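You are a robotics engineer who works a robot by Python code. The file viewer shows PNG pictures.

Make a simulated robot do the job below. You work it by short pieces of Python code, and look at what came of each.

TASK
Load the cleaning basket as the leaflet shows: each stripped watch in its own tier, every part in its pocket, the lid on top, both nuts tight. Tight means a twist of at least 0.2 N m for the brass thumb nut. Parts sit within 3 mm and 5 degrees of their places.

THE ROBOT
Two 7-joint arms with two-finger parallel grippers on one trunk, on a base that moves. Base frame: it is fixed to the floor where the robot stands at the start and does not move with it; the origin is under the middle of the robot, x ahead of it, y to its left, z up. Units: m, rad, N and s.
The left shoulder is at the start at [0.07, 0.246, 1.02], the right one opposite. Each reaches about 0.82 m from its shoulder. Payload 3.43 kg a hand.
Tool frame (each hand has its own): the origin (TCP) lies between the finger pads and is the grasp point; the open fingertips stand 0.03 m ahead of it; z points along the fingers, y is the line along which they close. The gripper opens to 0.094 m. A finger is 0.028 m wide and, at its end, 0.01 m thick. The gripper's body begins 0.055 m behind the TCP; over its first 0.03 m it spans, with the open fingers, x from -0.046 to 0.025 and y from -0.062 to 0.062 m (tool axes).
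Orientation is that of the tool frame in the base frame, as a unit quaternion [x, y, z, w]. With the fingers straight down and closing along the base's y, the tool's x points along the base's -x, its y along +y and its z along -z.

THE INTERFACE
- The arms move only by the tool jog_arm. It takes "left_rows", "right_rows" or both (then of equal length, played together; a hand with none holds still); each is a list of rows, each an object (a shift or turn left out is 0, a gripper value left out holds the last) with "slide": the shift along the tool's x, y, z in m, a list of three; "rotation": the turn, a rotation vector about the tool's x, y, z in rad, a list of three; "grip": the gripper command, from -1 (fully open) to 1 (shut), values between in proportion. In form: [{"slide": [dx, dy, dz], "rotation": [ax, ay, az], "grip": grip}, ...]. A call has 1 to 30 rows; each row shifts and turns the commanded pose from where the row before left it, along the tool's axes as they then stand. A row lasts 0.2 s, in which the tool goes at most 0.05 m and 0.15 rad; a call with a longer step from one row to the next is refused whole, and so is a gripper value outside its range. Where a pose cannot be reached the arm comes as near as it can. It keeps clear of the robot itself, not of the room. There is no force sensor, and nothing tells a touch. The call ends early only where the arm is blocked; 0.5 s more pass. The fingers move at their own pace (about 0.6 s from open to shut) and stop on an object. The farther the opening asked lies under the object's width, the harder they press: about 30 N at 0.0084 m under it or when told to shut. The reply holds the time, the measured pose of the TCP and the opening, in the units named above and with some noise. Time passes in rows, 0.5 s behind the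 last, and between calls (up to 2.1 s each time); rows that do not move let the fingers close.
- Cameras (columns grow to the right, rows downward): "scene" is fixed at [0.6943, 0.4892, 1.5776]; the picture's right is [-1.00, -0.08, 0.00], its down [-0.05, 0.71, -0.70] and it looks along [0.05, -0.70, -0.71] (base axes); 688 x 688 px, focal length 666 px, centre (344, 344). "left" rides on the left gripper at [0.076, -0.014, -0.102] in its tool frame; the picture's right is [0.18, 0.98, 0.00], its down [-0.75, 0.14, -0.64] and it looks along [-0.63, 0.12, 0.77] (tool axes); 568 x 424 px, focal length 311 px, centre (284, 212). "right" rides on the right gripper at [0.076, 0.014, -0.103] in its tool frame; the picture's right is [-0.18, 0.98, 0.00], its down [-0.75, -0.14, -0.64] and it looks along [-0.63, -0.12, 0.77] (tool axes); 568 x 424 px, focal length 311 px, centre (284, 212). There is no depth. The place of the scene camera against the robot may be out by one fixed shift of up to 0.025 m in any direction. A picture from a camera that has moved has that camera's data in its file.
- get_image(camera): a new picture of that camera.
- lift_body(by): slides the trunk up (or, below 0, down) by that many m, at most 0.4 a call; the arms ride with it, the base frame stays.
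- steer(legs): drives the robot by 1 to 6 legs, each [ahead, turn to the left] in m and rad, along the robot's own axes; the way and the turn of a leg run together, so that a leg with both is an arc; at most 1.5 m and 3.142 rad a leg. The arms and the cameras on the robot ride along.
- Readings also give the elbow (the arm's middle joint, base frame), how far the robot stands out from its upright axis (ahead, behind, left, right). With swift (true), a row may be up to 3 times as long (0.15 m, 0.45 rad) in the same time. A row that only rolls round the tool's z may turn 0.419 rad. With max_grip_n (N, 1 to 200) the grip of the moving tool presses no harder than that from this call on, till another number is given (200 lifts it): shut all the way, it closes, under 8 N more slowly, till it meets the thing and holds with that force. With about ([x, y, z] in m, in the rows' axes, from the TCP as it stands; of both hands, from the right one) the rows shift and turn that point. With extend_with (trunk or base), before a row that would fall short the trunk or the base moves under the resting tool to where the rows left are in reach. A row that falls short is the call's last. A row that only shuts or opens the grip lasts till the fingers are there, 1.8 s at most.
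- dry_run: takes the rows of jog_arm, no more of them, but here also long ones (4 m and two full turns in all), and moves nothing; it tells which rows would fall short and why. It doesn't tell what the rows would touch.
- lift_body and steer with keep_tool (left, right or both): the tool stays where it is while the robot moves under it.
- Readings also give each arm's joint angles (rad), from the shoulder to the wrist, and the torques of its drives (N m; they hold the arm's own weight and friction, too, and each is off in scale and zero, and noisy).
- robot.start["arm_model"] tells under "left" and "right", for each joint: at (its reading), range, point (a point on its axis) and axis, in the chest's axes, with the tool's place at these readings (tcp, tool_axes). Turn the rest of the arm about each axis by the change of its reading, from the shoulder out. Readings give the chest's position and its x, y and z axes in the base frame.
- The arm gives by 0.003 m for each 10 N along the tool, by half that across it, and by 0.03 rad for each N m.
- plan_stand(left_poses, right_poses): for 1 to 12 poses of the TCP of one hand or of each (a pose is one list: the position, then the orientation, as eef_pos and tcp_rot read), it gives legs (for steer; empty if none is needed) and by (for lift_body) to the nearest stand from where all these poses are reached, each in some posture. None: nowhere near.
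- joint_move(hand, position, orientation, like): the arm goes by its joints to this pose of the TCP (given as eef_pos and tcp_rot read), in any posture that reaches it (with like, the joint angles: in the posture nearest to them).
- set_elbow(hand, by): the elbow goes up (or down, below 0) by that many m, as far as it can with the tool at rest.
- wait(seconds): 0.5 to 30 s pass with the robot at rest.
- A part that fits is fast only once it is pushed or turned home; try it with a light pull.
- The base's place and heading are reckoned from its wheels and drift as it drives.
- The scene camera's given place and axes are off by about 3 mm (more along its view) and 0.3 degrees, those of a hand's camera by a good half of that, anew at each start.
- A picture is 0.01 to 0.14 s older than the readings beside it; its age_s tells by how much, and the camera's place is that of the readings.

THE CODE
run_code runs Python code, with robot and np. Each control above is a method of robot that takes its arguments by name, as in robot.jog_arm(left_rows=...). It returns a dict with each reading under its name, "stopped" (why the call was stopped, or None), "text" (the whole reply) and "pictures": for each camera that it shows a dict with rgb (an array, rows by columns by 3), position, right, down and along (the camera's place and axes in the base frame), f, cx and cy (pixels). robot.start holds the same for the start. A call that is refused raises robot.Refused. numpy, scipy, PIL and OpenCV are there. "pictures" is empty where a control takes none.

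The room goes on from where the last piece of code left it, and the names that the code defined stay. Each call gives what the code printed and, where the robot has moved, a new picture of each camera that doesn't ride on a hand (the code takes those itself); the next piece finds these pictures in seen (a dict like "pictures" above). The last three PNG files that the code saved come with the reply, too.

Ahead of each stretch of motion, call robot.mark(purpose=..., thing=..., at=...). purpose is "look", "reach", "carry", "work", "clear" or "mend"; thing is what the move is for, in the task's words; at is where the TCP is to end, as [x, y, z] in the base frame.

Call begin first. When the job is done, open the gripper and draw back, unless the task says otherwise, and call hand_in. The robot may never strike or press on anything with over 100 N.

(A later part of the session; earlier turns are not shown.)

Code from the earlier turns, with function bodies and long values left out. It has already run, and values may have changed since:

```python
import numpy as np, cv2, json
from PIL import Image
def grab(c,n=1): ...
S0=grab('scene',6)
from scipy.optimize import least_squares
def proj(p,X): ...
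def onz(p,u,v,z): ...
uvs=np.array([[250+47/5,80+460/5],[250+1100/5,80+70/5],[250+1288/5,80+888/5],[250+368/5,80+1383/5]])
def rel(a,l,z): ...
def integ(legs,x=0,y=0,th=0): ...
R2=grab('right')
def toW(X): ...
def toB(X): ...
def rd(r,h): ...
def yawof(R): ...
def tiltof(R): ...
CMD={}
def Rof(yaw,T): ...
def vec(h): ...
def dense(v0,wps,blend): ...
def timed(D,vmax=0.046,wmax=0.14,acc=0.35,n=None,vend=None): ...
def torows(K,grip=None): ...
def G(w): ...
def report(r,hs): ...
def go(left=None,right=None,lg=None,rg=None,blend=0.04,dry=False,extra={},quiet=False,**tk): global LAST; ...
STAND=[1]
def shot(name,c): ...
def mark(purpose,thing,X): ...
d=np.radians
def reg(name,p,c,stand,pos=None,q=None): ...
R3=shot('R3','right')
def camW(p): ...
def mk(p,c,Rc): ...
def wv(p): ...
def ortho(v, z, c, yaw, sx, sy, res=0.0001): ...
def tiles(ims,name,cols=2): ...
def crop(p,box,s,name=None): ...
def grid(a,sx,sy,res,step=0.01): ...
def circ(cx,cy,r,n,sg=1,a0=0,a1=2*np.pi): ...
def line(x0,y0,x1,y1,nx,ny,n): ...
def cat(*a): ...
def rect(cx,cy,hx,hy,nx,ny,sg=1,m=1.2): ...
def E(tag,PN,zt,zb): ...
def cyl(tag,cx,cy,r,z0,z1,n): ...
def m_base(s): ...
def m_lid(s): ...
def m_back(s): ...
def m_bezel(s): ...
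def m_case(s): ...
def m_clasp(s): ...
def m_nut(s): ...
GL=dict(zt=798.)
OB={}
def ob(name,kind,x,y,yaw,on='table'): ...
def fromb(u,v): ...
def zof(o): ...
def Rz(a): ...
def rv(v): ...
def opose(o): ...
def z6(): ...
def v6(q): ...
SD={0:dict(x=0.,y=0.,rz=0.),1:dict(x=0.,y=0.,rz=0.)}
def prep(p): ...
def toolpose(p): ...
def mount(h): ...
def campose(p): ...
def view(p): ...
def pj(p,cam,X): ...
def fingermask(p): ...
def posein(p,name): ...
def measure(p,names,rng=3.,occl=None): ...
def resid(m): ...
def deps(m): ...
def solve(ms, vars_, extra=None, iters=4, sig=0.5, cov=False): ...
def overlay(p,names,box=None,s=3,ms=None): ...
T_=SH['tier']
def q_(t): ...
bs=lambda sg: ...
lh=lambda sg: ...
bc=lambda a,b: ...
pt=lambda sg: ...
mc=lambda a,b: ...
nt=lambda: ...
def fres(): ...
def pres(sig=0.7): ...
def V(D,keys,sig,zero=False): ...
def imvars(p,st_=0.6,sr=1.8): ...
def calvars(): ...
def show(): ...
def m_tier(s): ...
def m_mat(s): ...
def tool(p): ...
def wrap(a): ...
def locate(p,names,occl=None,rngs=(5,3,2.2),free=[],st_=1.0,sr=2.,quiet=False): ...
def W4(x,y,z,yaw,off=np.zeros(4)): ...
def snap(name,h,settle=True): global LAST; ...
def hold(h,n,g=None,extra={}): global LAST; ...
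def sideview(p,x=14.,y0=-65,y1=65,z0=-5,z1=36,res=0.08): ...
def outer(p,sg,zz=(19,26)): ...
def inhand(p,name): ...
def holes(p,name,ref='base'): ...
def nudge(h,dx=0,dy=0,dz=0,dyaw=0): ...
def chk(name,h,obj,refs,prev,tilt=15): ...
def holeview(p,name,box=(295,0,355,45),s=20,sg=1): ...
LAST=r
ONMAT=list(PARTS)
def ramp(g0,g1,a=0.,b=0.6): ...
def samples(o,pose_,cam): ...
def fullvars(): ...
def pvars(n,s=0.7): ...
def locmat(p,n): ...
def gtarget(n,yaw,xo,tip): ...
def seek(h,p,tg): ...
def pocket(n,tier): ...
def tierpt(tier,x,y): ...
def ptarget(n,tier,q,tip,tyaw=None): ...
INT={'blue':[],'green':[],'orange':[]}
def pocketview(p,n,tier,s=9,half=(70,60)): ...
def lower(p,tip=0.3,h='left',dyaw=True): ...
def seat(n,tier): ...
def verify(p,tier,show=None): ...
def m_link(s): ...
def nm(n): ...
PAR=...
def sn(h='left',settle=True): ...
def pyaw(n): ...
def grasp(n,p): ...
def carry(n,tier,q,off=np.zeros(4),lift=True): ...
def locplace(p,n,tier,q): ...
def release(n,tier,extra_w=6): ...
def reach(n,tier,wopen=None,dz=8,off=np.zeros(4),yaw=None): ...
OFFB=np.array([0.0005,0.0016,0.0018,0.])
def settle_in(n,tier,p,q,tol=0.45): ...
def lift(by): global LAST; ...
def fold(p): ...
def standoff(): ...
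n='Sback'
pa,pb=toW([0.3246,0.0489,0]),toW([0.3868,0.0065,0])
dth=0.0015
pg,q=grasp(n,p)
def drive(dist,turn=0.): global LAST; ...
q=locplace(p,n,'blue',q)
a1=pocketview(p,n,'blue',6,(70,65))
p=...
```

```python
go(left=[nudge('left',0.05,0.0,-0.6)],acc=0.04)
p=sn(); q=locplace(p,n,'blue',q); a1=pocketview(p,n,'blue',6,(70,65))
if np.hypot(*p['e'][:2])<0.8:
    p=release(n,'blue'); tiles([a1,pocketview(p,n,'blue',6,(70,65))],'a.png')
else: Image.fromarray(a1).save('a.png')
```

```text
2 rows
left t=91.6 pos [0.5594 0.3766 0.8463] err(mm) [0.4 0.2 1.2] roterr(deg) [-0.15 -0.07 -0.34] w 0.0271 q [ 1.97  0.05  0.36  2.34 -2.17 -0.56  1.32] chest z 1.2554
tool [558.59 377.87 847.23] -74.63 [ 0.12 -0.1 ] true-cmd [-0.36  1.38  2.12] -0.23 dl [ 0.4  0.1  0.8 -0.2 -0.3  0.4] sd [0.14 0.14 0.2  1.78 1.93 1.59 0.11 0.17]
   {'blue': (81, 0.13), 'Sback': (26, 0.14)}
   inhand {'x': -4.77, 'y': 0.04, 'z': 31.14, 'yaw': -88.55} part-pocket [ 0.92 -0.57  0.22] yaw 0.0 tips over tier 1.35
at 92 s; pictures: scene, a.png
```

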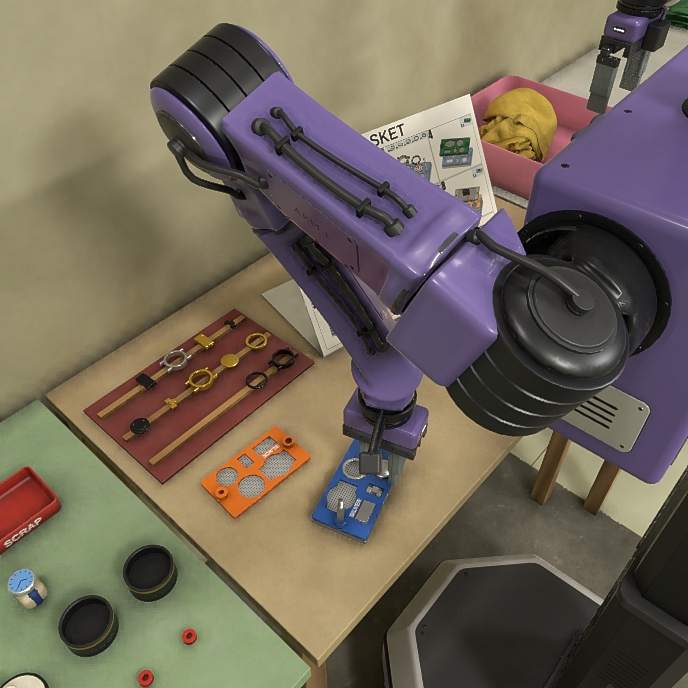

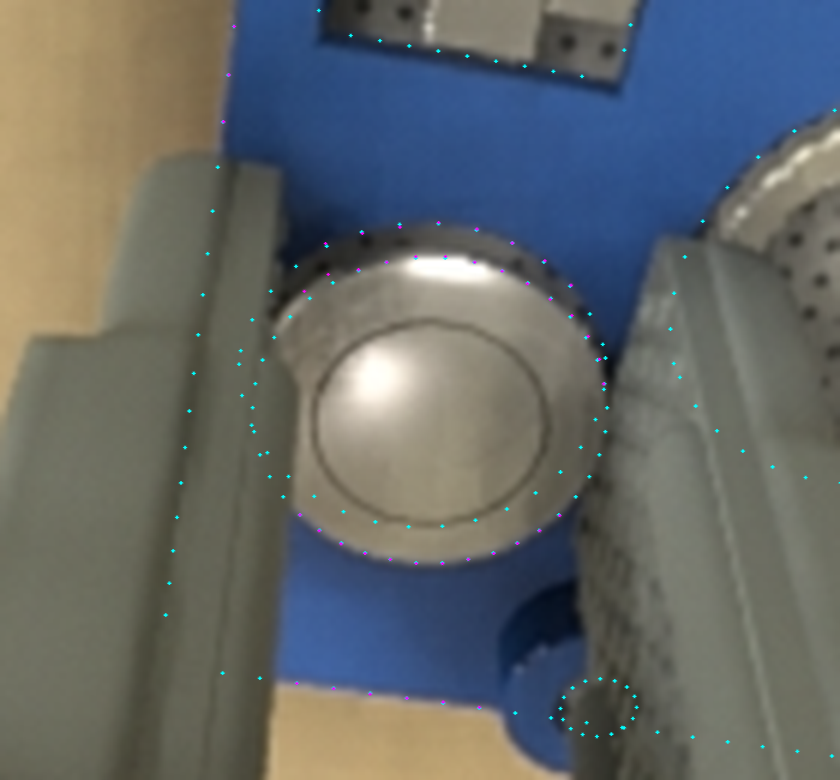

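```python
go(left=[nudge('left',-0.5,0.55,0.2)],acc=0.04)
p=sn(); q=locplace(p,n,'blue',q); a1=pocketview(p,n,'blue',6,(70,65))
if np.hypot(*p['e'][:2])<0.85:
    p=release(n,'blue'); tiles([a1,pocketview(p,n,'blue',6,(70,65))],'a.png')
else: Image.fromarray(a1).save('a.png')
```

```text
2 rows
left t=92.8 pos [0.5587 0.3778 0.8469] err(mm) [0.2 0.7 1.6] roterr(deg) [-0.15 -0.07 -0.34] w 0.0271 q [ 1.97  0.05  0.36  2.34 -2.18 -0.57  1.32] chest z 1.2554
tool [557.52 378.98 847.22] -74.63 [ 0.13 -0.13] true-cmd [-0.92  1.94  1.91] -0.22 dl [ 0.1 -0.  -0.6 -0.3 -0.2  0.6] sd [0.14 0.15 0.21 1.77 1.94 1.61 0.11 0.16]
   {'blue': (76, 0.13), 'Sback': (26, 0.12)}
   inhand {'x': -4.72, 'y': 0.05, 'z': 31.14, 'yaw': -88.55} part-pocket [-0.15  0.56  0.21] yaw 0.0 tips over tier 1.34
left t=93.9 pos [0.5584 0.3779 0.8469] err(mm) [-0.   0.9  1.6] roterr(deg) [-0.15 -0.07 -0.34] w 0.034 q [ 1.97  0.05  0.36  2.34 -2.18 -0.57  1.32] chest z 1.2554
tool [557.66 378.9  847.33] -74.61 [ 0.12 -0.12] true-cmd [-0.78  1.86  2.02] -0.21 dl [ 0.1  0.  -0.5 -0.2  0.   0.8] sd [0.14 0.14 0.2  1.75 1.92 1.64 0.12 0.14 0.63 0.18 0.16 0.94 0.13 0.15 1.   1.  ]
   {'blue': (75, 0.1), 'Slink': (48, 0.24), 'Sclasp': (20, 0.09), 'Sbezel': (40, 0.28)}
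   Slink in tier frame [ 0.46 -0.28] 0.2
   Sclasp in tier frame [0.76 0.28] 0.3
   Sbezel in tier frame [0.29 0.81] 0.0
   Sback in tier frame [0. 0.] 0.0
at 94 s; pictures: scene, a.png
```

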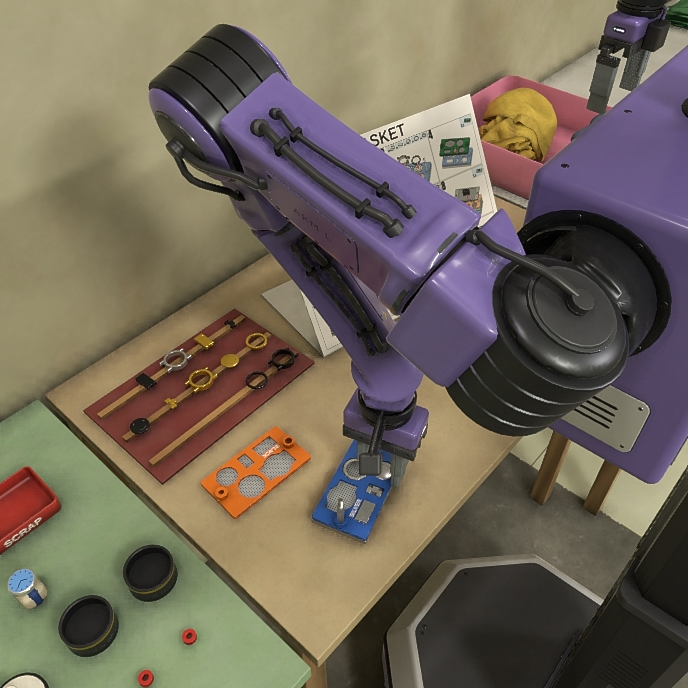

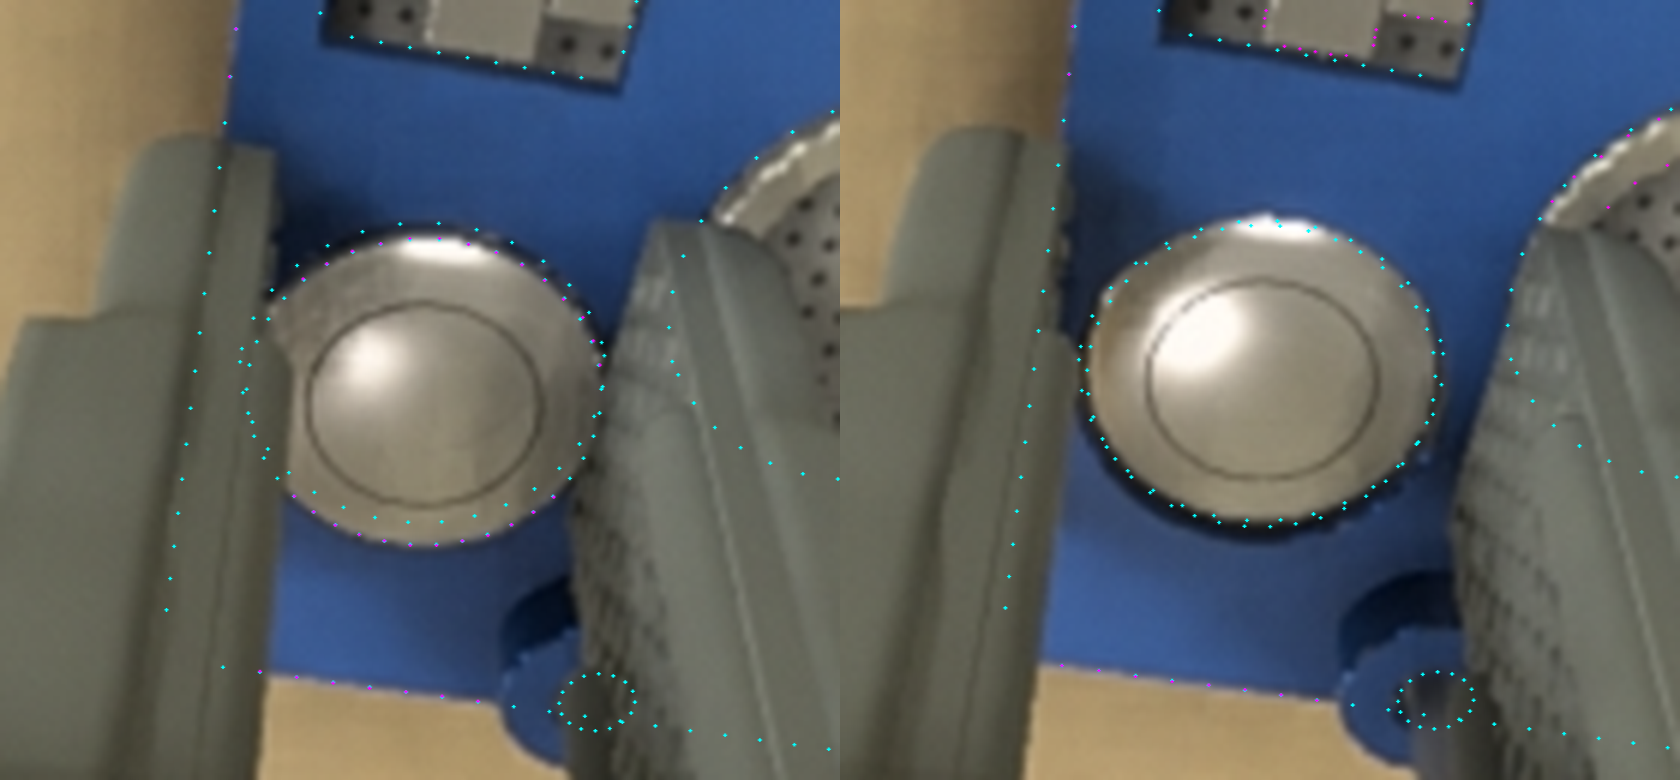

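```python
PAR['back']['rel']=1.8; PAR['bezel']['rel']=1.7; PAR['link']['rel']=1.6
OFFM=np.array([-0.0003,0.0015,0.002,0.]); OFFB=np.array([-0.0005,0.002,0.0017,0.])
n='Scase'; p=reach(n,'blue',off=OFFM); a0=overlay(p,[n],(220,80,360,210),4,p['ms'])
pg,q=grasp(n,p)
assert abs(LAST['left_width']*1000-PAR['case']['w'])<1.5
ONMAT.remove(n); carry(n,'blue',q,OFFB)
p=sn(); q=locplace(p,n,'blue',q)
tiles([overlay(pg,[n],(220,80,360,210),6,pg['ms']),pocketview(p,n,'blue',5,(84,78))],'a.png')
```

```text
15 rows
left t=97.8 pos [0.9331 0.4231 0.857 ] err(mm) [0.6 1.7 3.2] roterr(deg) [0.16 0.04 0.14] w 0.0482 q [ 1.52  0.21  0.75  0.8  -0.65 -1.14 -0.92] chest z 1.2558
tool [932.75 423.59 856.32] -94.31 [0.11 0.31] true-cmd [0.25 2.18 2.54] 0.14 dl [-0.  -0.5 -0.4  1.8 -0.5  1.1] sd [0.08 0.11 0.14 1.35 1.02 0.74 0.09 0.11 0.29]
   {'mat': (95, 0.44), 'Kbezel': (68, 0.2), 'Gcase': (66, 0.31), 'Glink': (9, 0.27), 'Gclasp': (48, 0.13), 'Scase': (104, 0.23), 'Kclasp': (28, 0.74)}
   Scase 932.15 422.98 85.4
4 rows
left t=99.4 pos [0.9323 0.421  0.8482] err(mm) [0.4 0.2 3. ] roterr(deg) [ 0.2  -0.11 -0.16] w 0.0482 q [ 1.51  0.2   0.75  0.79 -0.65 -1.13 -0.93] chest z 1.2558
left t=100.3 pos [0.9324 0.4208 0.8479] err(mm) [0.5 0.  2.7] roterr(deg) [ 0.26 -0.01 -0.16] w 0.0355 q [ 1.5   0.2   0.75  0.79 -0.65 -1.13 -0.93] chest z 1.2558
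tool [930.95 421.86 847.61] -94.79 [0.03 0.33] true-cmd [-0.94  1.05  2.37] -0.01 dl [-0.3 -0.4 -0.5  2.   0.2  0.7] sd [0.07 0.1  0.14 1.38 1.03 0.74 0.09 0.11 0.27]
   {'mat': (80, 0.55), 'Kbezel': (51, 0.24), 'Gback': (17, 0.18), 'Gcase': (88, 0.42), 'Glink': (8, 0.36), 'Gclasp': (48, 0.12), 'Scase': (86, 0.24), 'Kclasp': (26, 0.73)}
   Scase 931.01 423.02 85.6
   inhand {'x': 0.95, 'y': -0.04, 'z': 34.84, 'yaw': 0.37, 'rx': 0.0, 'ry': 0.0}
15 rows
left t=103.7 pos [0.5765 0.44   0.8558] err(mm) [0.1 1.1 2.7] roterr(deg) [ 0.18 -0.18 -0.27] w 0.0354 q [ 1.99  0.47  0.28  2.38 -2.08 -0.68  0.88] chest z 1.2536
tool [575.49 440.44 855.61] -74.91 [0.18 0.15] true-cmd [-0.96  1.49  2.53] -0.18 dl [ 0.3  0.2 -0.3  0.   0.   0.3] sd [0.12 0.12 0.26 1.95 1.98 1.37 0.12 0.1  0.37]
   {'blue': (68, 0.11), 'Scase': (71, 0.36)}
   inhand {'x': 1.07, 'y': -0.1, 'z': 34.84, 'yaw': 0.23} part-pocket [-0.48 -0.33  4.89] yaw -0.32 tips over tier 9.73
at 104 s; pictures: scene, a.png
```

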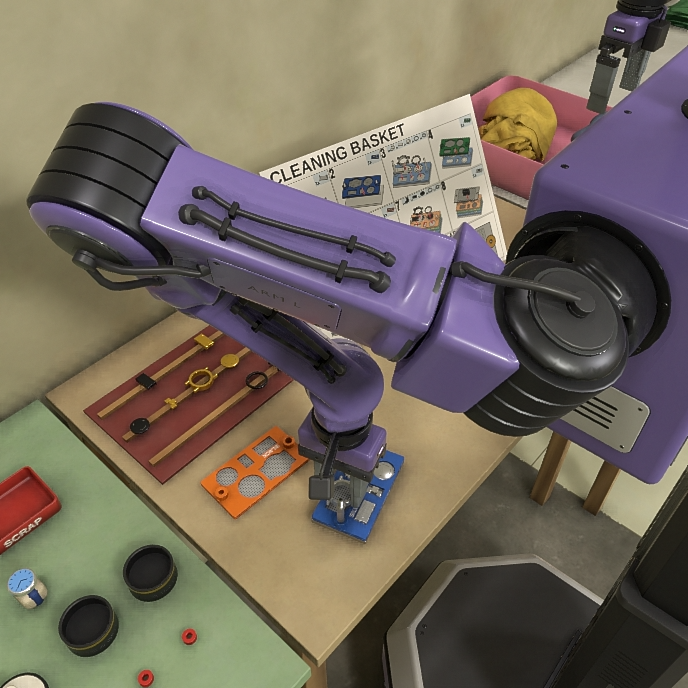

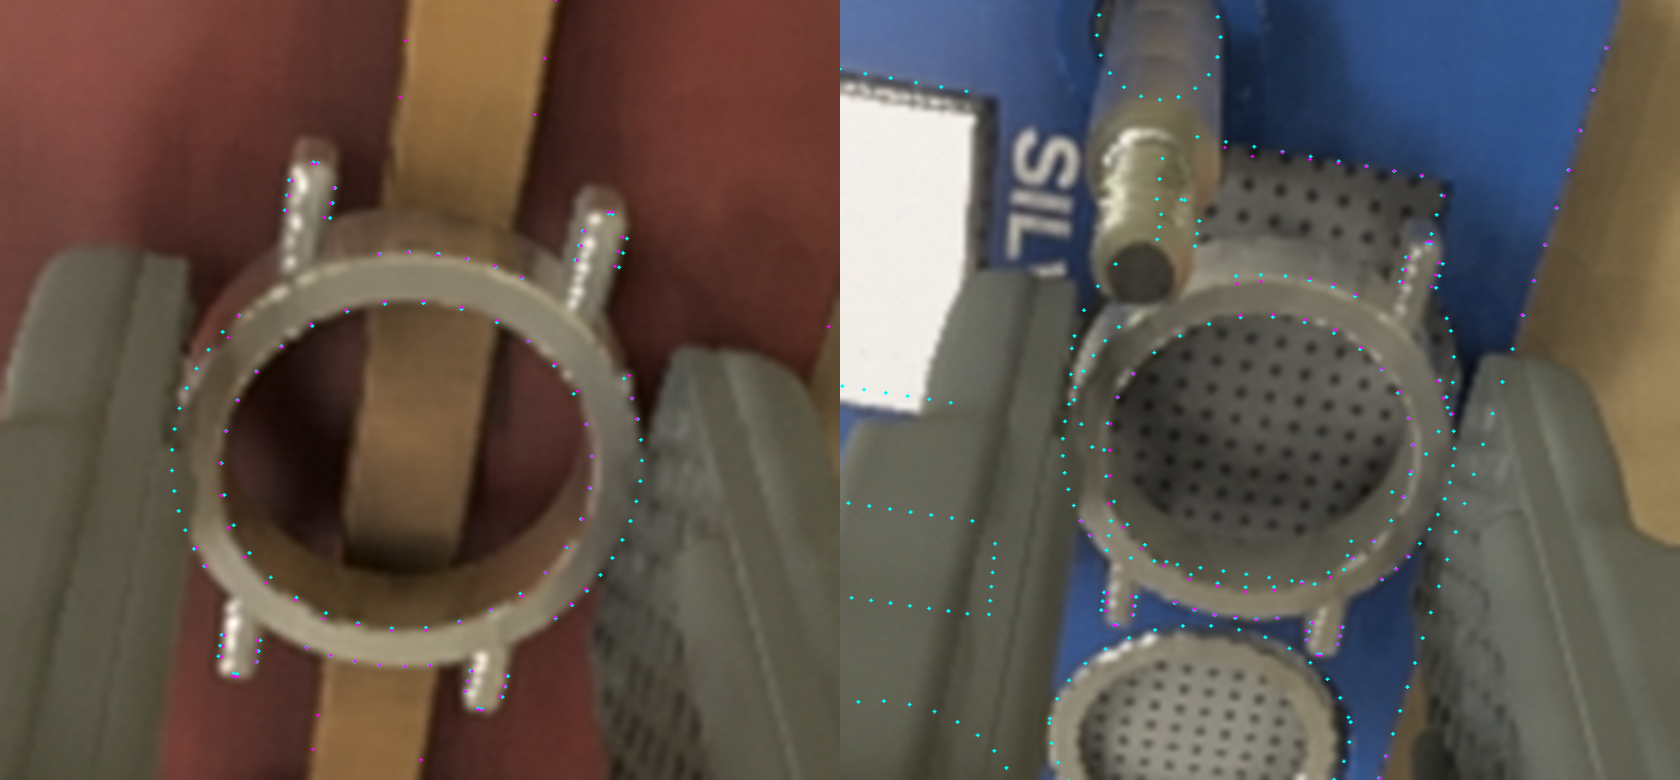

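```python
def shrink(v): return np.sign(v)*np.maximum(np.abs(v)-0.45,np.abs(v)*0.55)
def settle_in(n,tier,p,q,tol=0.7):
    rel=PAR[OB[n]['kind']]['rel']; zin=q['z']-30; safe=max(rel,zin+1.0)
    for it in range(4):
        e=p['e']; err=np.hypot(*e[:2])
        if err<tol and e[2]<max(rel+0.9,0) : break
        if it>0 and err<tol and zin>2.2 and e[2]<zin+0.1: break
        tgt=rel if err<0.7 else (safe+2.2 if (err>2.5 and e[2]>safe+3.5) else safe)
        c=-shrink(e[:2]); dz=tgt-e[2]
        if abs(dz)<0.5: dz=0
        wps=[nudge('left',*c,dz*.45,-e[3]*.8),nudge('left',*c,dz,-e[3]*.8)] if dz<-2 else [nudge('left',*c,dz,-e[3]*.8)]
        go(left=wps,acc=0.04,blend=0.001)
        p=sn(); q=locplace(p,n,tier,q)
    return p,q
def finish(n,tier,p,q):
    p,q=settle_in(n,tier,p,q); a1=pocketview(p,n,tier,5,(84,78))
    if np.hypot(*p['e'][:2])<0.8:
        p=release(n,tier); tiles([a1,pocketview(p,n,tier,5,(84,78))],'a.png'); return p,q,True
    Image.fromarray(a1).save('a.png'); return p,q,False
p,q,ok=finish(n,'blue',p,q)
crop(p,(130,0,430,270),5,'b.png')
```

```text
4 rows
left t=105.2 pos [0.5768 0.4406 0.8507] err(mm) [0.1 1.5 2.9] roterr(deg) [ 0.18 -0.18 -0.02] w 0.0354 q [ 1.97  0.48  0.28  2.36 -2.09 -0.68  0.89] chest z 1.2536
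tool [576.48 440.81 850.32] -74.41 [0.15 0.18] true-cmd [-0.23  1.69  2.56] 0.06 dl [ 0.7 -0.4  0.1 -0.1 -0.   0.1] sd [0.11 0.11 0.24 1.94 1.98 1.34 0.1  0.1  0.35]
   {'blue': (66, 0.07), 'Scase': (70, 0.29)}
   inhand {'x': 1.14, 'y': -0.1, 'z': 34.84, 'yaw': 0.39} part-pocket [ 0.47  0.13 -0.4 ] yaw 0.34 tips over tier 4.44
left t=106.6 pos [0.5771 0.4403 0.8505] err(mm) [0.4 1.2 2.7] roterr(deg) [ 0.18 -0.18 -0.02] w 0.0417 q [ 1.97  0.48  0.28  2.36 -2.09 -0.68  0.89] chest z 1.2536
tool [576.65 440.54 850.27] -74.4 [0.13 0.2 ] true-cmd [-0.06  1.42  2.51] 0.07 dl [ 0.7 -0.4  0.   0.2  0.2  0.1] sd [0.11 0.1  0.2  1.87 1.93 1.35 1.   1.   2.   0.12 0.15 0.66 0.14 0.21 1.   1.   0.11 0.13 0.4 ]
   {'blue': (61, 0.07), 'Sclasp': (27, 0.14), 'Sbezel': (72, 0.23), 'Scase': (84, 0.2)}
   Slink in tier frame [ 0.46 -0.28] 0.2
   Sclasp in tier frame [0.7  0.04] 0.7
   Sbezel in tier frame [0.02 1.01] 0.0
   Sback in tier frame [0. 0.] 0.0
   Scase in tier frame [-0.09 -0.4 ] 0.4
at 107 s; pictures: scene, a.png, b.png
```

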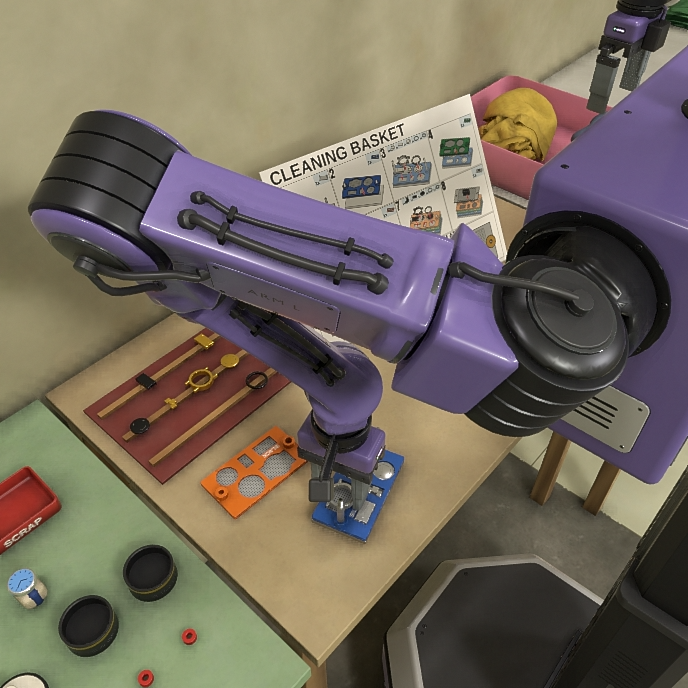

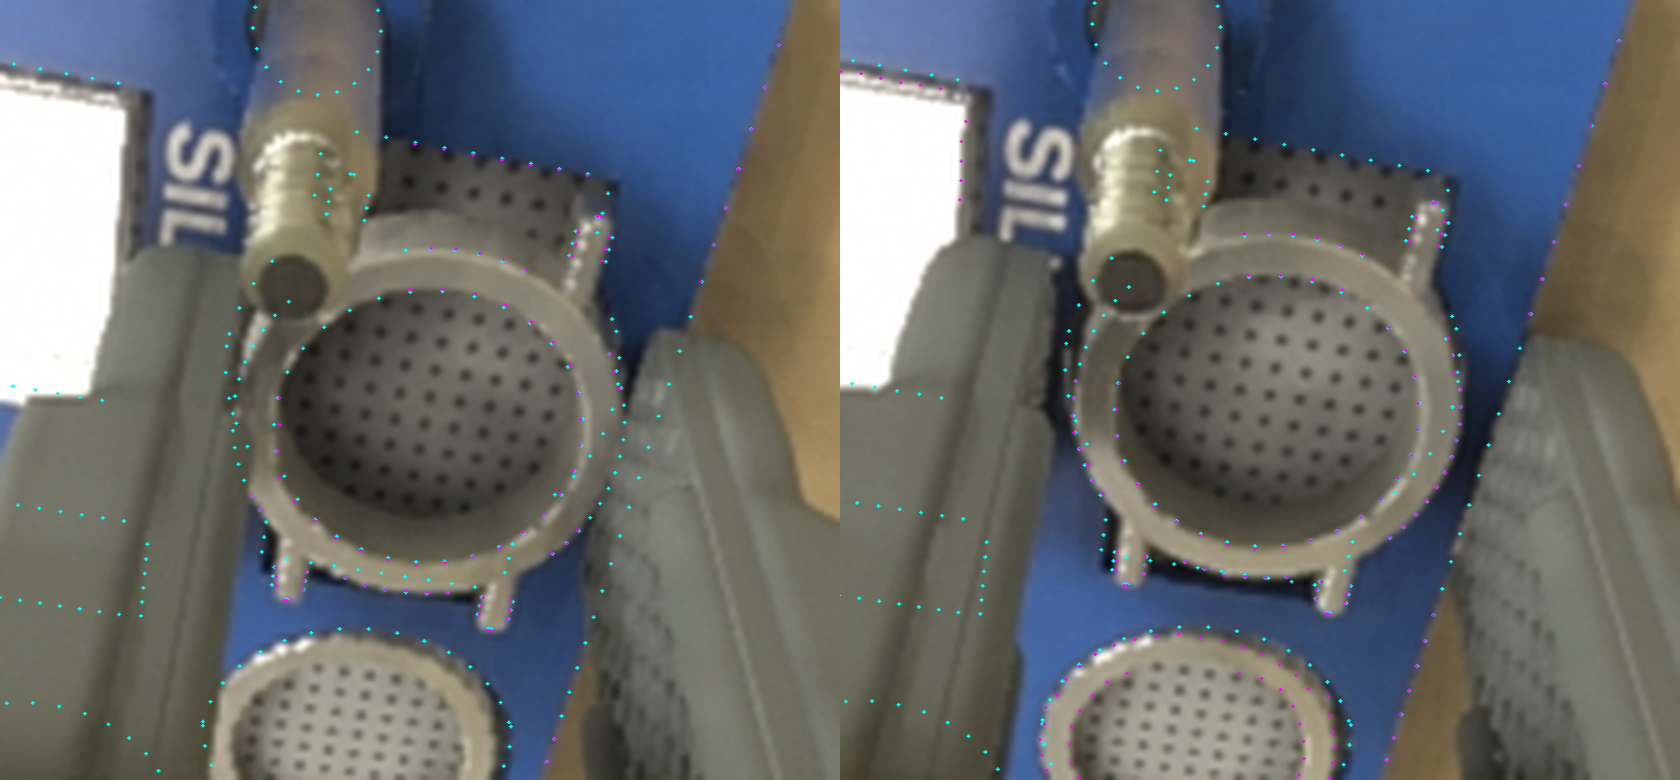

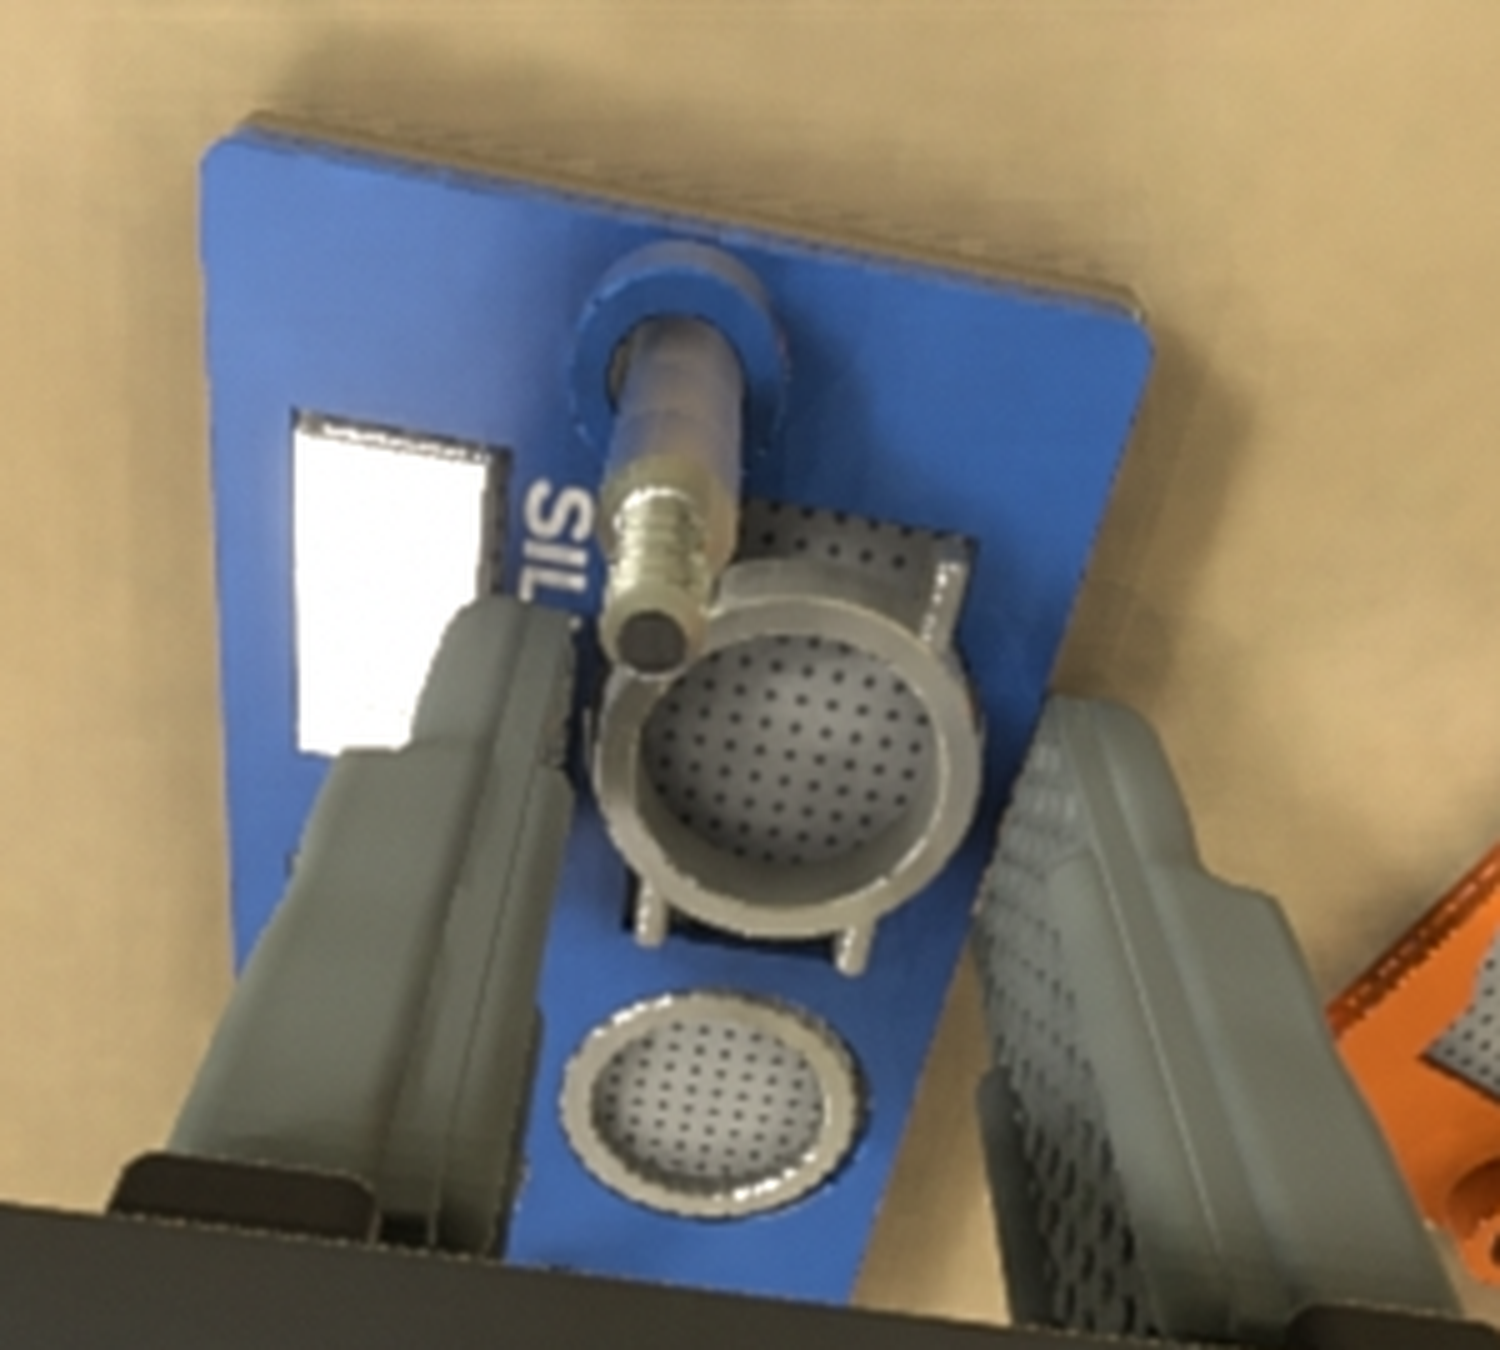

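```python
c=vec('left')
go(left=[[c[0],c[1],0.875],[c[0]+0.012,c[1]+0.0,0.898]],lg=ramp(G(0.042),G(0.07),0.4,1.),blend=0.02)
p=sn(); p['st']=1.5; verify(p,'blue'); PB=p
Image.fromarray(overlay(p,['blue']+INT['blue'],(130,0,430,270),5)).save('a.png')
def topcheck(p,tier,name):
    o=OB[tier]; v=view(p); Image.fromarray(ortho(v,zof(o)+T_['t'],[o['x'],o['y']],d(o['yaw']),75,45,0.1)).save(name)
topcheck(p,'blue','b.png')
g=OB['green']; bz=OB['base']
r=go(right=[W4(g['x'],g['y'],885,g['yaw']-360),W4(g['x'],g['y'],833,g['yaw']-360),W4(g['x'],g['y'],920,g['yaw']-360),W4(bz['x'],bz['y']-100,920,bz['yaw']-360),W4(bz['x'],bz['y'],920,bz['yaw']-360),W4(bz['x'],bz['y'],855,bz['yaw']-360)],left=[W4(872,482,878,-90)]*6,dry=True,blend=0.002)
```

```text
4 rows
left t=107.8 pos [0.5875 0.4403 0.9004] err(mm) [-1.3  1.2  2.4] roterr(deg) [ 0.18 -0.18 -0.02] w 0.0704 q [ 2.21  0.43  0.24  2.45 -1.89 -0.59  0.74] chest z 1.2536
tool [587.46 441.77 900.67] -74.45 [0.26 0.17] true-cmd [-1.25  2.65  2.67] 0.02 dl [ 0.5 -0.   0.1 -0.6 -0.1 -0.1] sd [0.19 0.19 0.26 1.83 1.92 1.42 0.25 0.32 1.85 0.13 0.18 0.66 0.15 0.19 1.   1.   0.11 0.14 0.41]
   {'blue': (78, 0.11), 'Slink': (14, 0.11), 'Sclasp': (48, 0.3), 'Sbezel': (76, 0.27), 'Scase': (99, 0.24)}
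   Slink in tier frame [0.37 0.01] 0.2
   Sclasp in tier frame [0.14 0.21] -0.2
   Sbezel in tier frame [0.14 0.93] 0.0
   Sback in tier frame [0. 0.] 0.0
   Scase in tier frame [ 0.15 -0.44] 0.4
27 rows: right hand would fall short: row 14, 15, 16, 17, 18, 19, 20, 21, 22, 23, 24 (row 14: joint 4 at its end (1 is at the shoulder); short by 0.035 m and 0.07 rad; the last pose is in reach with the trunk moved by -0.35 m; with extend_with the robot looks for a place from which the rows are in reach)
at 108 s; pictures: scene, a.png, b.png
```

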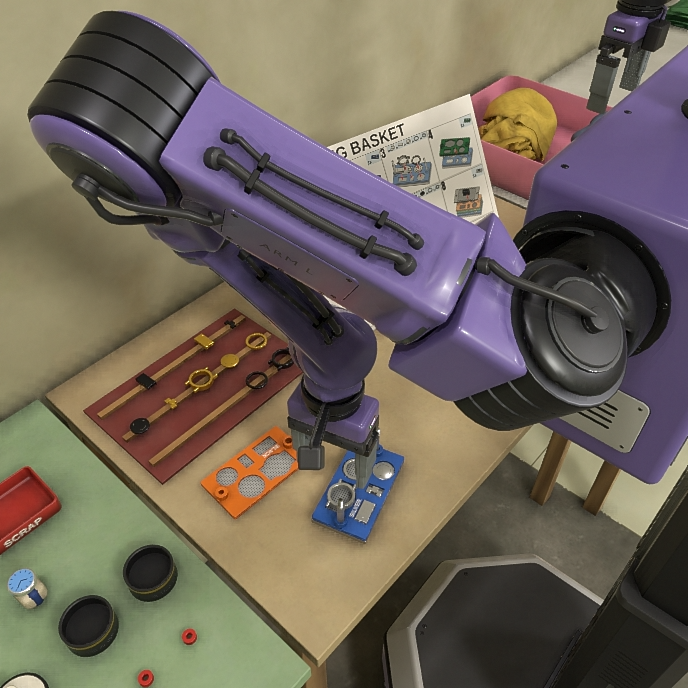

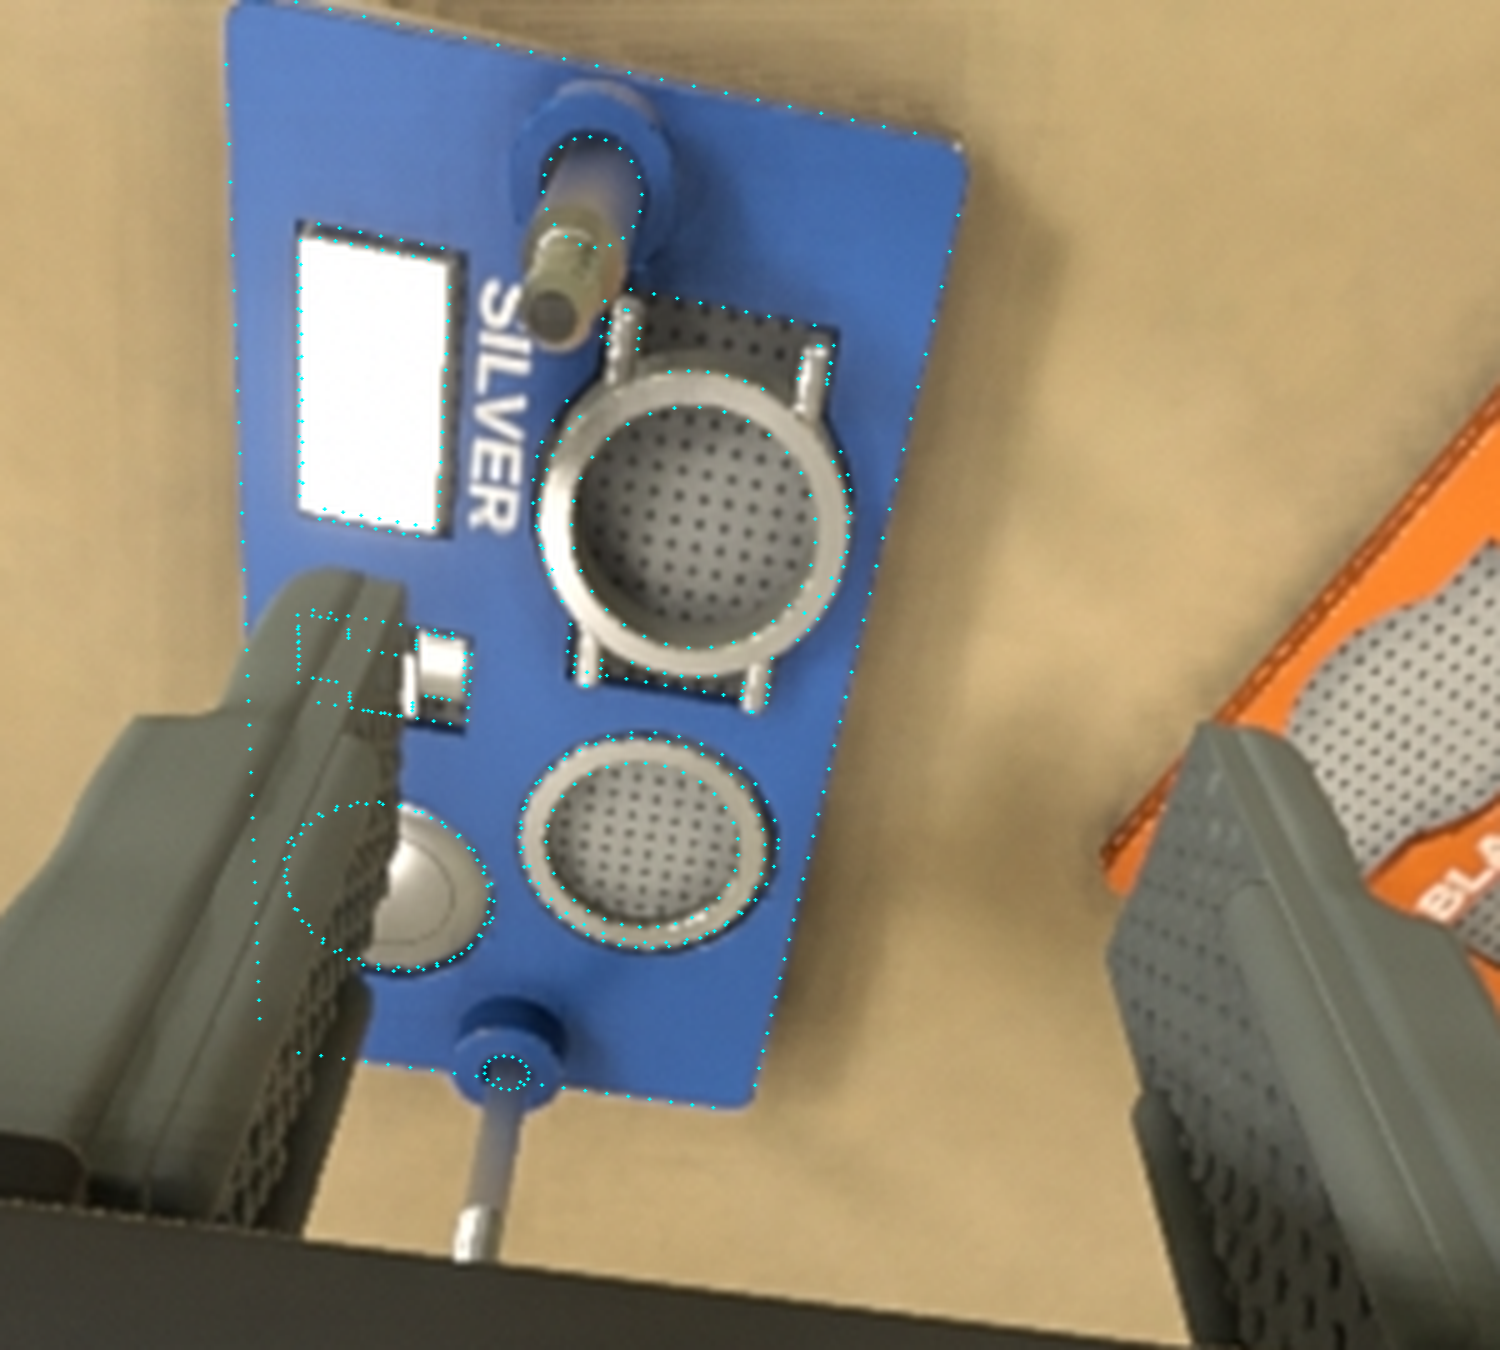

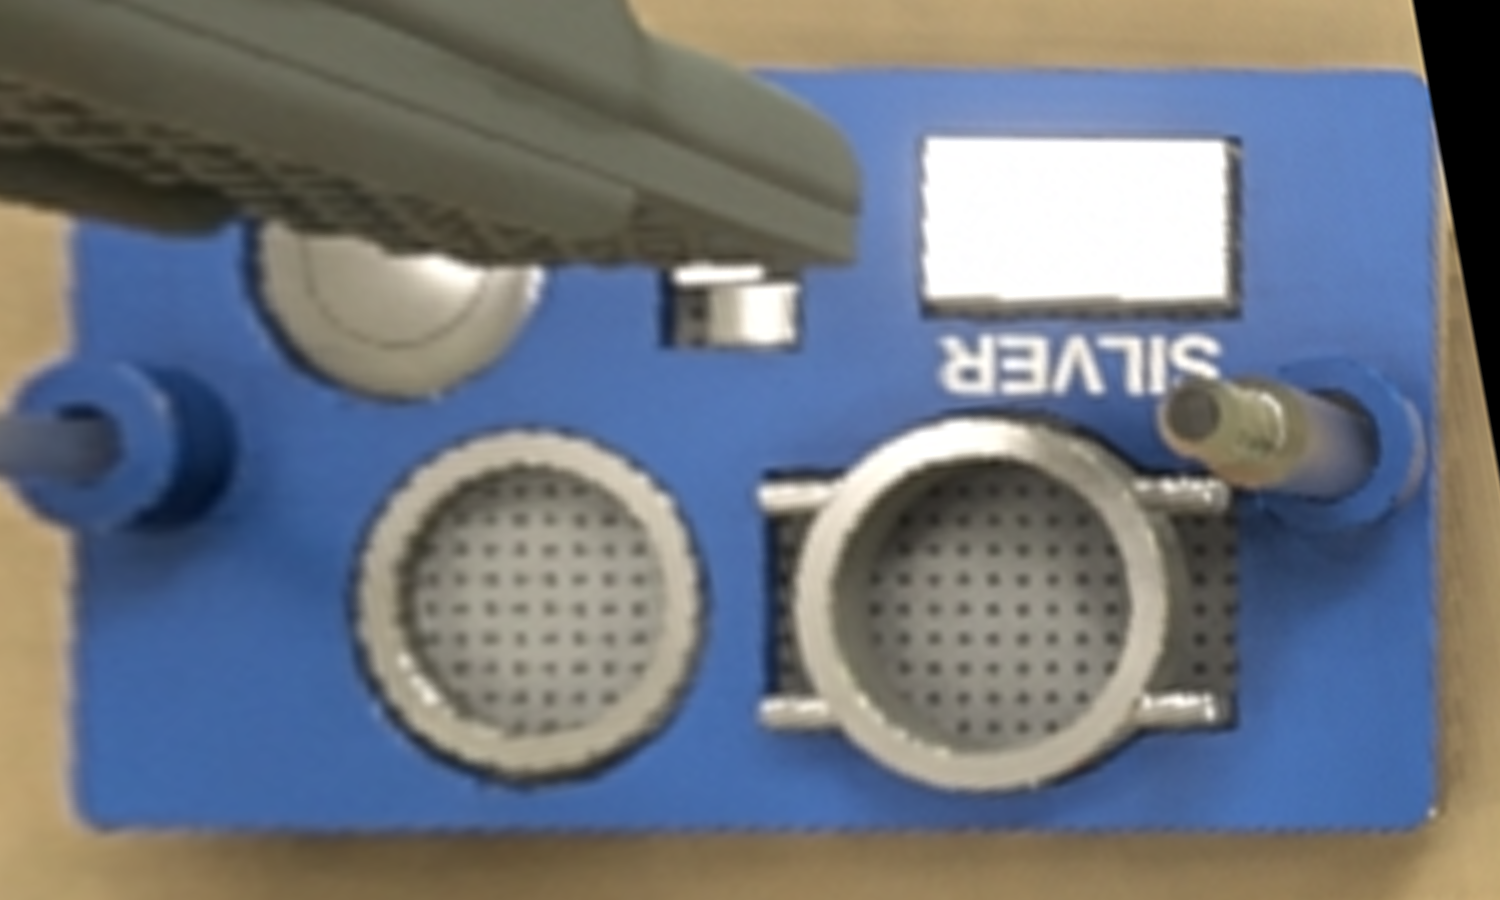

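```python
def trial(da,dz,dl=0,yaw0=-360,left=(872,482,878,-90)):
    f=lambda x,y,z,yw:W4(x+da,y+dl,z+dz,yw)
    R_=[f(g['x'],g['y'],885,g['yaw']+yaw0),f(g['x'],g['y'],833,g['yaw']+yaw0),f(g['x'],g['y'],880,g['yaw']+yaw0),f(610,0,885,130+yaw0),f(590,250,915,bz['yaw']+yaw0),f(bz['x'],bz['y'],915,bz['yaw']+yaw0),f(bz['x'],bz['y'],855,bz['yaw']+yaw0)]
    print('da',da,'dz',dz,'dl',dl,end=' ')
    return go(right=R_,left=[W4(*left)]*7,dry=True,blend=0.002)
for da,dz in((0,0),(35,0),(70,0),(70,40),(0,80)): trial(da,dz)
```

```text
da 0 dz 0 dl 0 27 rows: every row is in reach
da 35 dz 0 dl 0 27 rows: every row is in reach
da 70 dz 0 dl 0 27 rows: every row is in reach
da 70 dz 40 dl 0 26 rows: every row is in reach
da 0 dz 80 dl 0 25 rows: right hand would fall short: row 12, 14, 15, 16, 17, 18, 19, 20, 21, 22 (row 12: joint 4 at its end (1 is at the shoulder); short by 0.022 m and 0.07 rad; the last pose is in reach with the trunk moved by -0.3 m; with extend_with the robot looks for a place from which the rows are in reach)
at 108 s; pictures: scene
```

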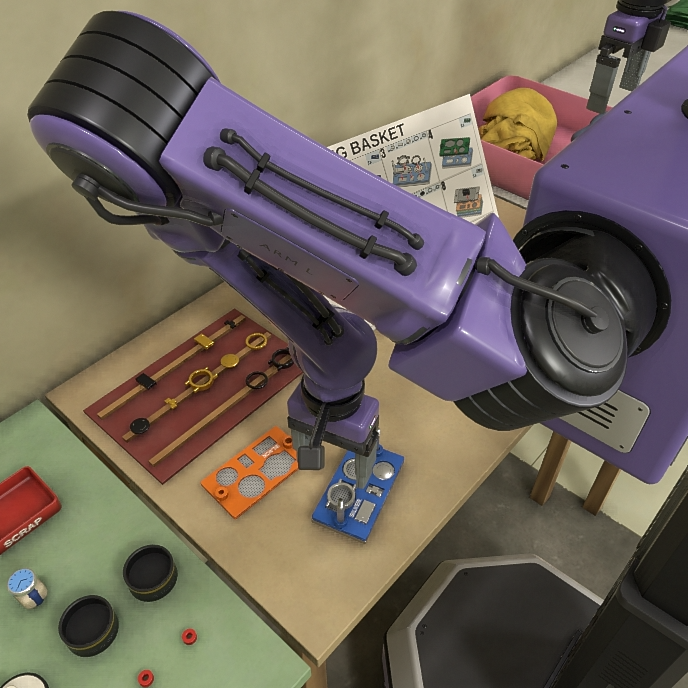

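```python
for z in (800,850,900,950):
    print(z,onz(view(R3),401,5,z).round(0),onz(view(R3),400.4,110,z).round(0),'| R2',onz(view(R2),568-1235/2.6,424-490/2.6,z).round(0),onz(view(R2),568-1476/2.6,424-895/2.6,z).round(0),'| S',onz(view(S0),600,186,z).round(0),onz(view(S0),500,146,z).round(0))
for uv,z in ((uvs[3],GL['zt']),(uvs[2],GL['zt'])): print(onz(view(S0),*uv,z))
B0=onz(view(S0),*uvs[3],GL['zt']+2);B1=onz(view(S0),*uvs[2],GL['zt']+2)
v=least_squares(lambda v:np.r_[proj(view(S0),B0+v)-uvs[0],proj(view(S0),B1+v)-uvs[1],v@(B1-B0)/1000],[140,-30,260]).x; print(B0+v,B1+v); LEAF=(B0,B1,v)
tiles([crop(S0,(450,60,688,260),3.5),crop(R2,(0,100,200,300),3.5)],'a.png')
```

```text
800 [ 542. -368.  800.] [ 440. -365.  800.] | R2 [ 989. -451.  800.] [ 631. -396.  800.] | S [ 652. -498.  800.] [ 904. -509.  800.]
850 [ 551. -354.  850.] [ 463. -352.  850.] | R2 [ 950. -400.  850.] [ 624. -350.  850.] | S [ 627. -415.  850.] [ 863. -425.  850.]
900 [ 560. -340.  900.] [ 487. -338.  900.] | R2 [ 910. -349.  900.] [ 618. -304.  900.] | S [ 602. -332.  900.] [ 822. -341.  900.]
950 [ 569. -327.  950.] [ 511. -325.  950.] | R2 [ 870. -298.  950.] [ 611. -258.  950.] | S [ 578. -248.  950.] [ 781. -257.  950.]
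[771.0995 256.3431 800.4269]
[ 676.2837 -156.9963  800.4269]
[ 914.3859  224.1516 1064.4728] [ 819.8143 -188.1232 1064.4728]
at 108 s; pictures: a.png
```

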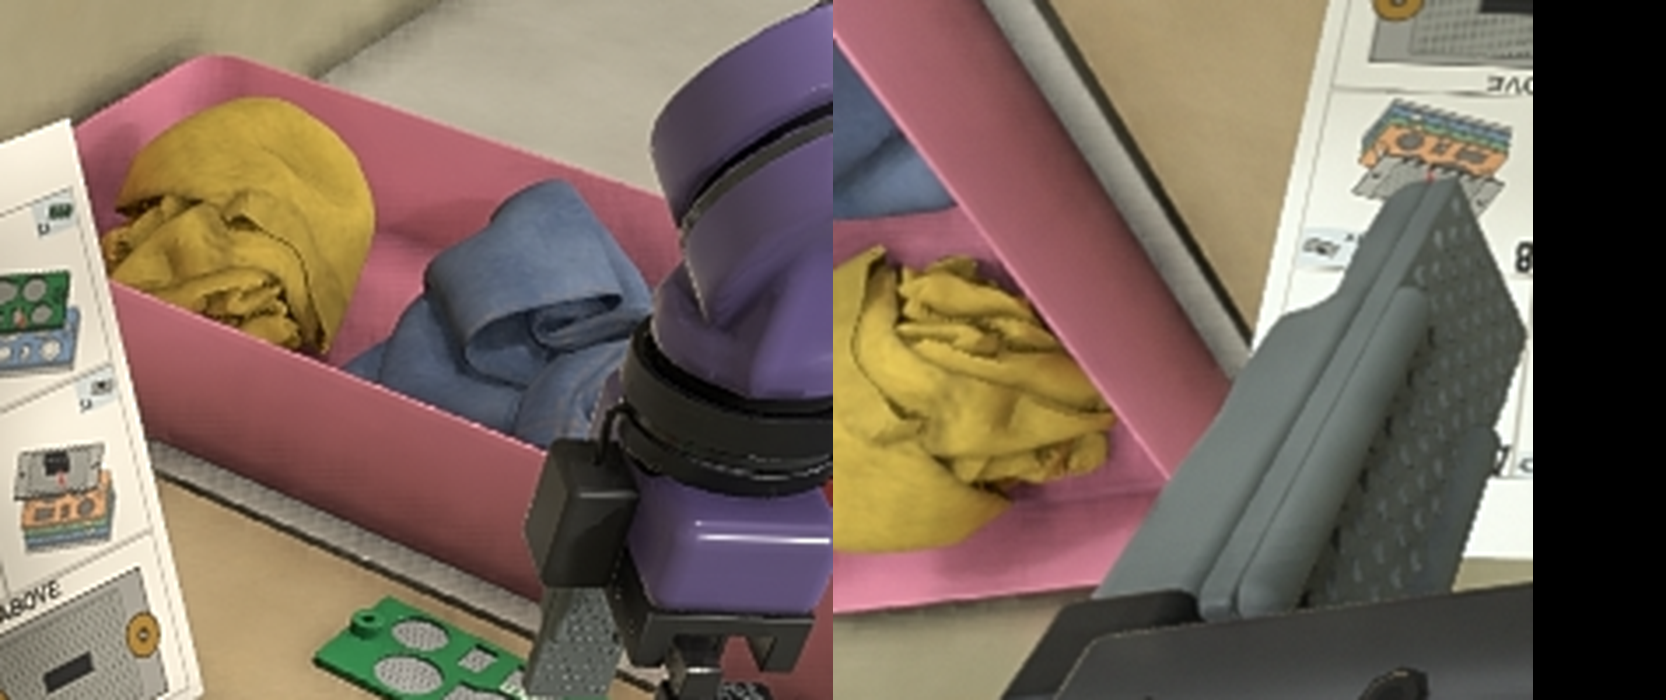

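```python
n='Glink'; pr=PAR['link']; tg=gtarget(n,pyaw(n),pr['xo'],pr['tip']+8)
mark('reach','green tier',[g['x']/1000,g['y']/1000,0.833])
OFFR=np.array([-0.001,-0.0015,0.0015,0])
go(right=[W4(g['x']+14,g['y'],930,g['yaw']-360,OFFR),W4(g['x']+14,g['y'],872,g['yaw']-360,OFFR)],left=[W4(680,460,895,-82,OFFM),W4(tg[0],tg[1],880,tg[3],OFFM),W4(*tg,OFFM)],lg=ramp(G(0.07),G(0.032),0.2,0.7),blend=0.04,vend=0.12)
R4=snap('R4','right'); locate(R4,['green','lid'],st_=2)
pL=sn(settle=False); locmat(pL,n)
Image.fromarray(overlay(R4,['green','lid'],(0,0,568,290),2.8,R4['ms'])).save('a.png')
S=grab('scene'); crop(S,(295,425,420,550),10,'b.png')
```

```text
13 rows
left t=111.7 pos [0.8728 0.4829 0.8528] err(mm) [0.9 1.8 2.8] roterr(deg) [ 0.    0.   -0.14] w 0.0322 q [ 1.72  0.44  0.6   1.26 -0.79 -0.92 -0.88] chest z 1.2535
right t=111.7 pos [ 0.5904 -0.2496  0.8711] err(mm) [ 2.1 -1.9  0.6] roterr(deg) [ 0.03 -0.11  0.04] w 0.0938 q [ 2.33  2.34  0.56  2.08  0.38  1.8  -0.47] chest z 1.2535
tool [ 589.56 -250.05  871.88] 176.12 [0.15 0.06] true-cmd [ 1.31 -2.34  1.38] 0.15 dl [-0.2  0.1  0.1  0.6 -0.9  0. ] sd [0.13 0.11 0.17 1.32 1.47 0.77]
   {'green': (307, 0.21), 'lid': (82, 0.18)}
tool [871.53 482.42 853.45] -94.48 [0.01 0.07] true-cmd [-0.4   1.38  3.46] -0.05 dl [-0.4 -1.1  0.1  0.4 -1.4  0.8] sd [0.07 0.12 0.08 1.39 0.8  0.69 0.12 0.12 0.73]
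   {'mat': (164, 0.19), 'Gcase': (70, 0.34), 'Glink': (48, 0.16), 'Kback': (21, 0.45), 'Kclasp': (37, 0.23), 'orange': (49, 0.21)}
   Glink 871.47 481.35 85.6
at 112 s; pictures: scene, a.png, b.png
```

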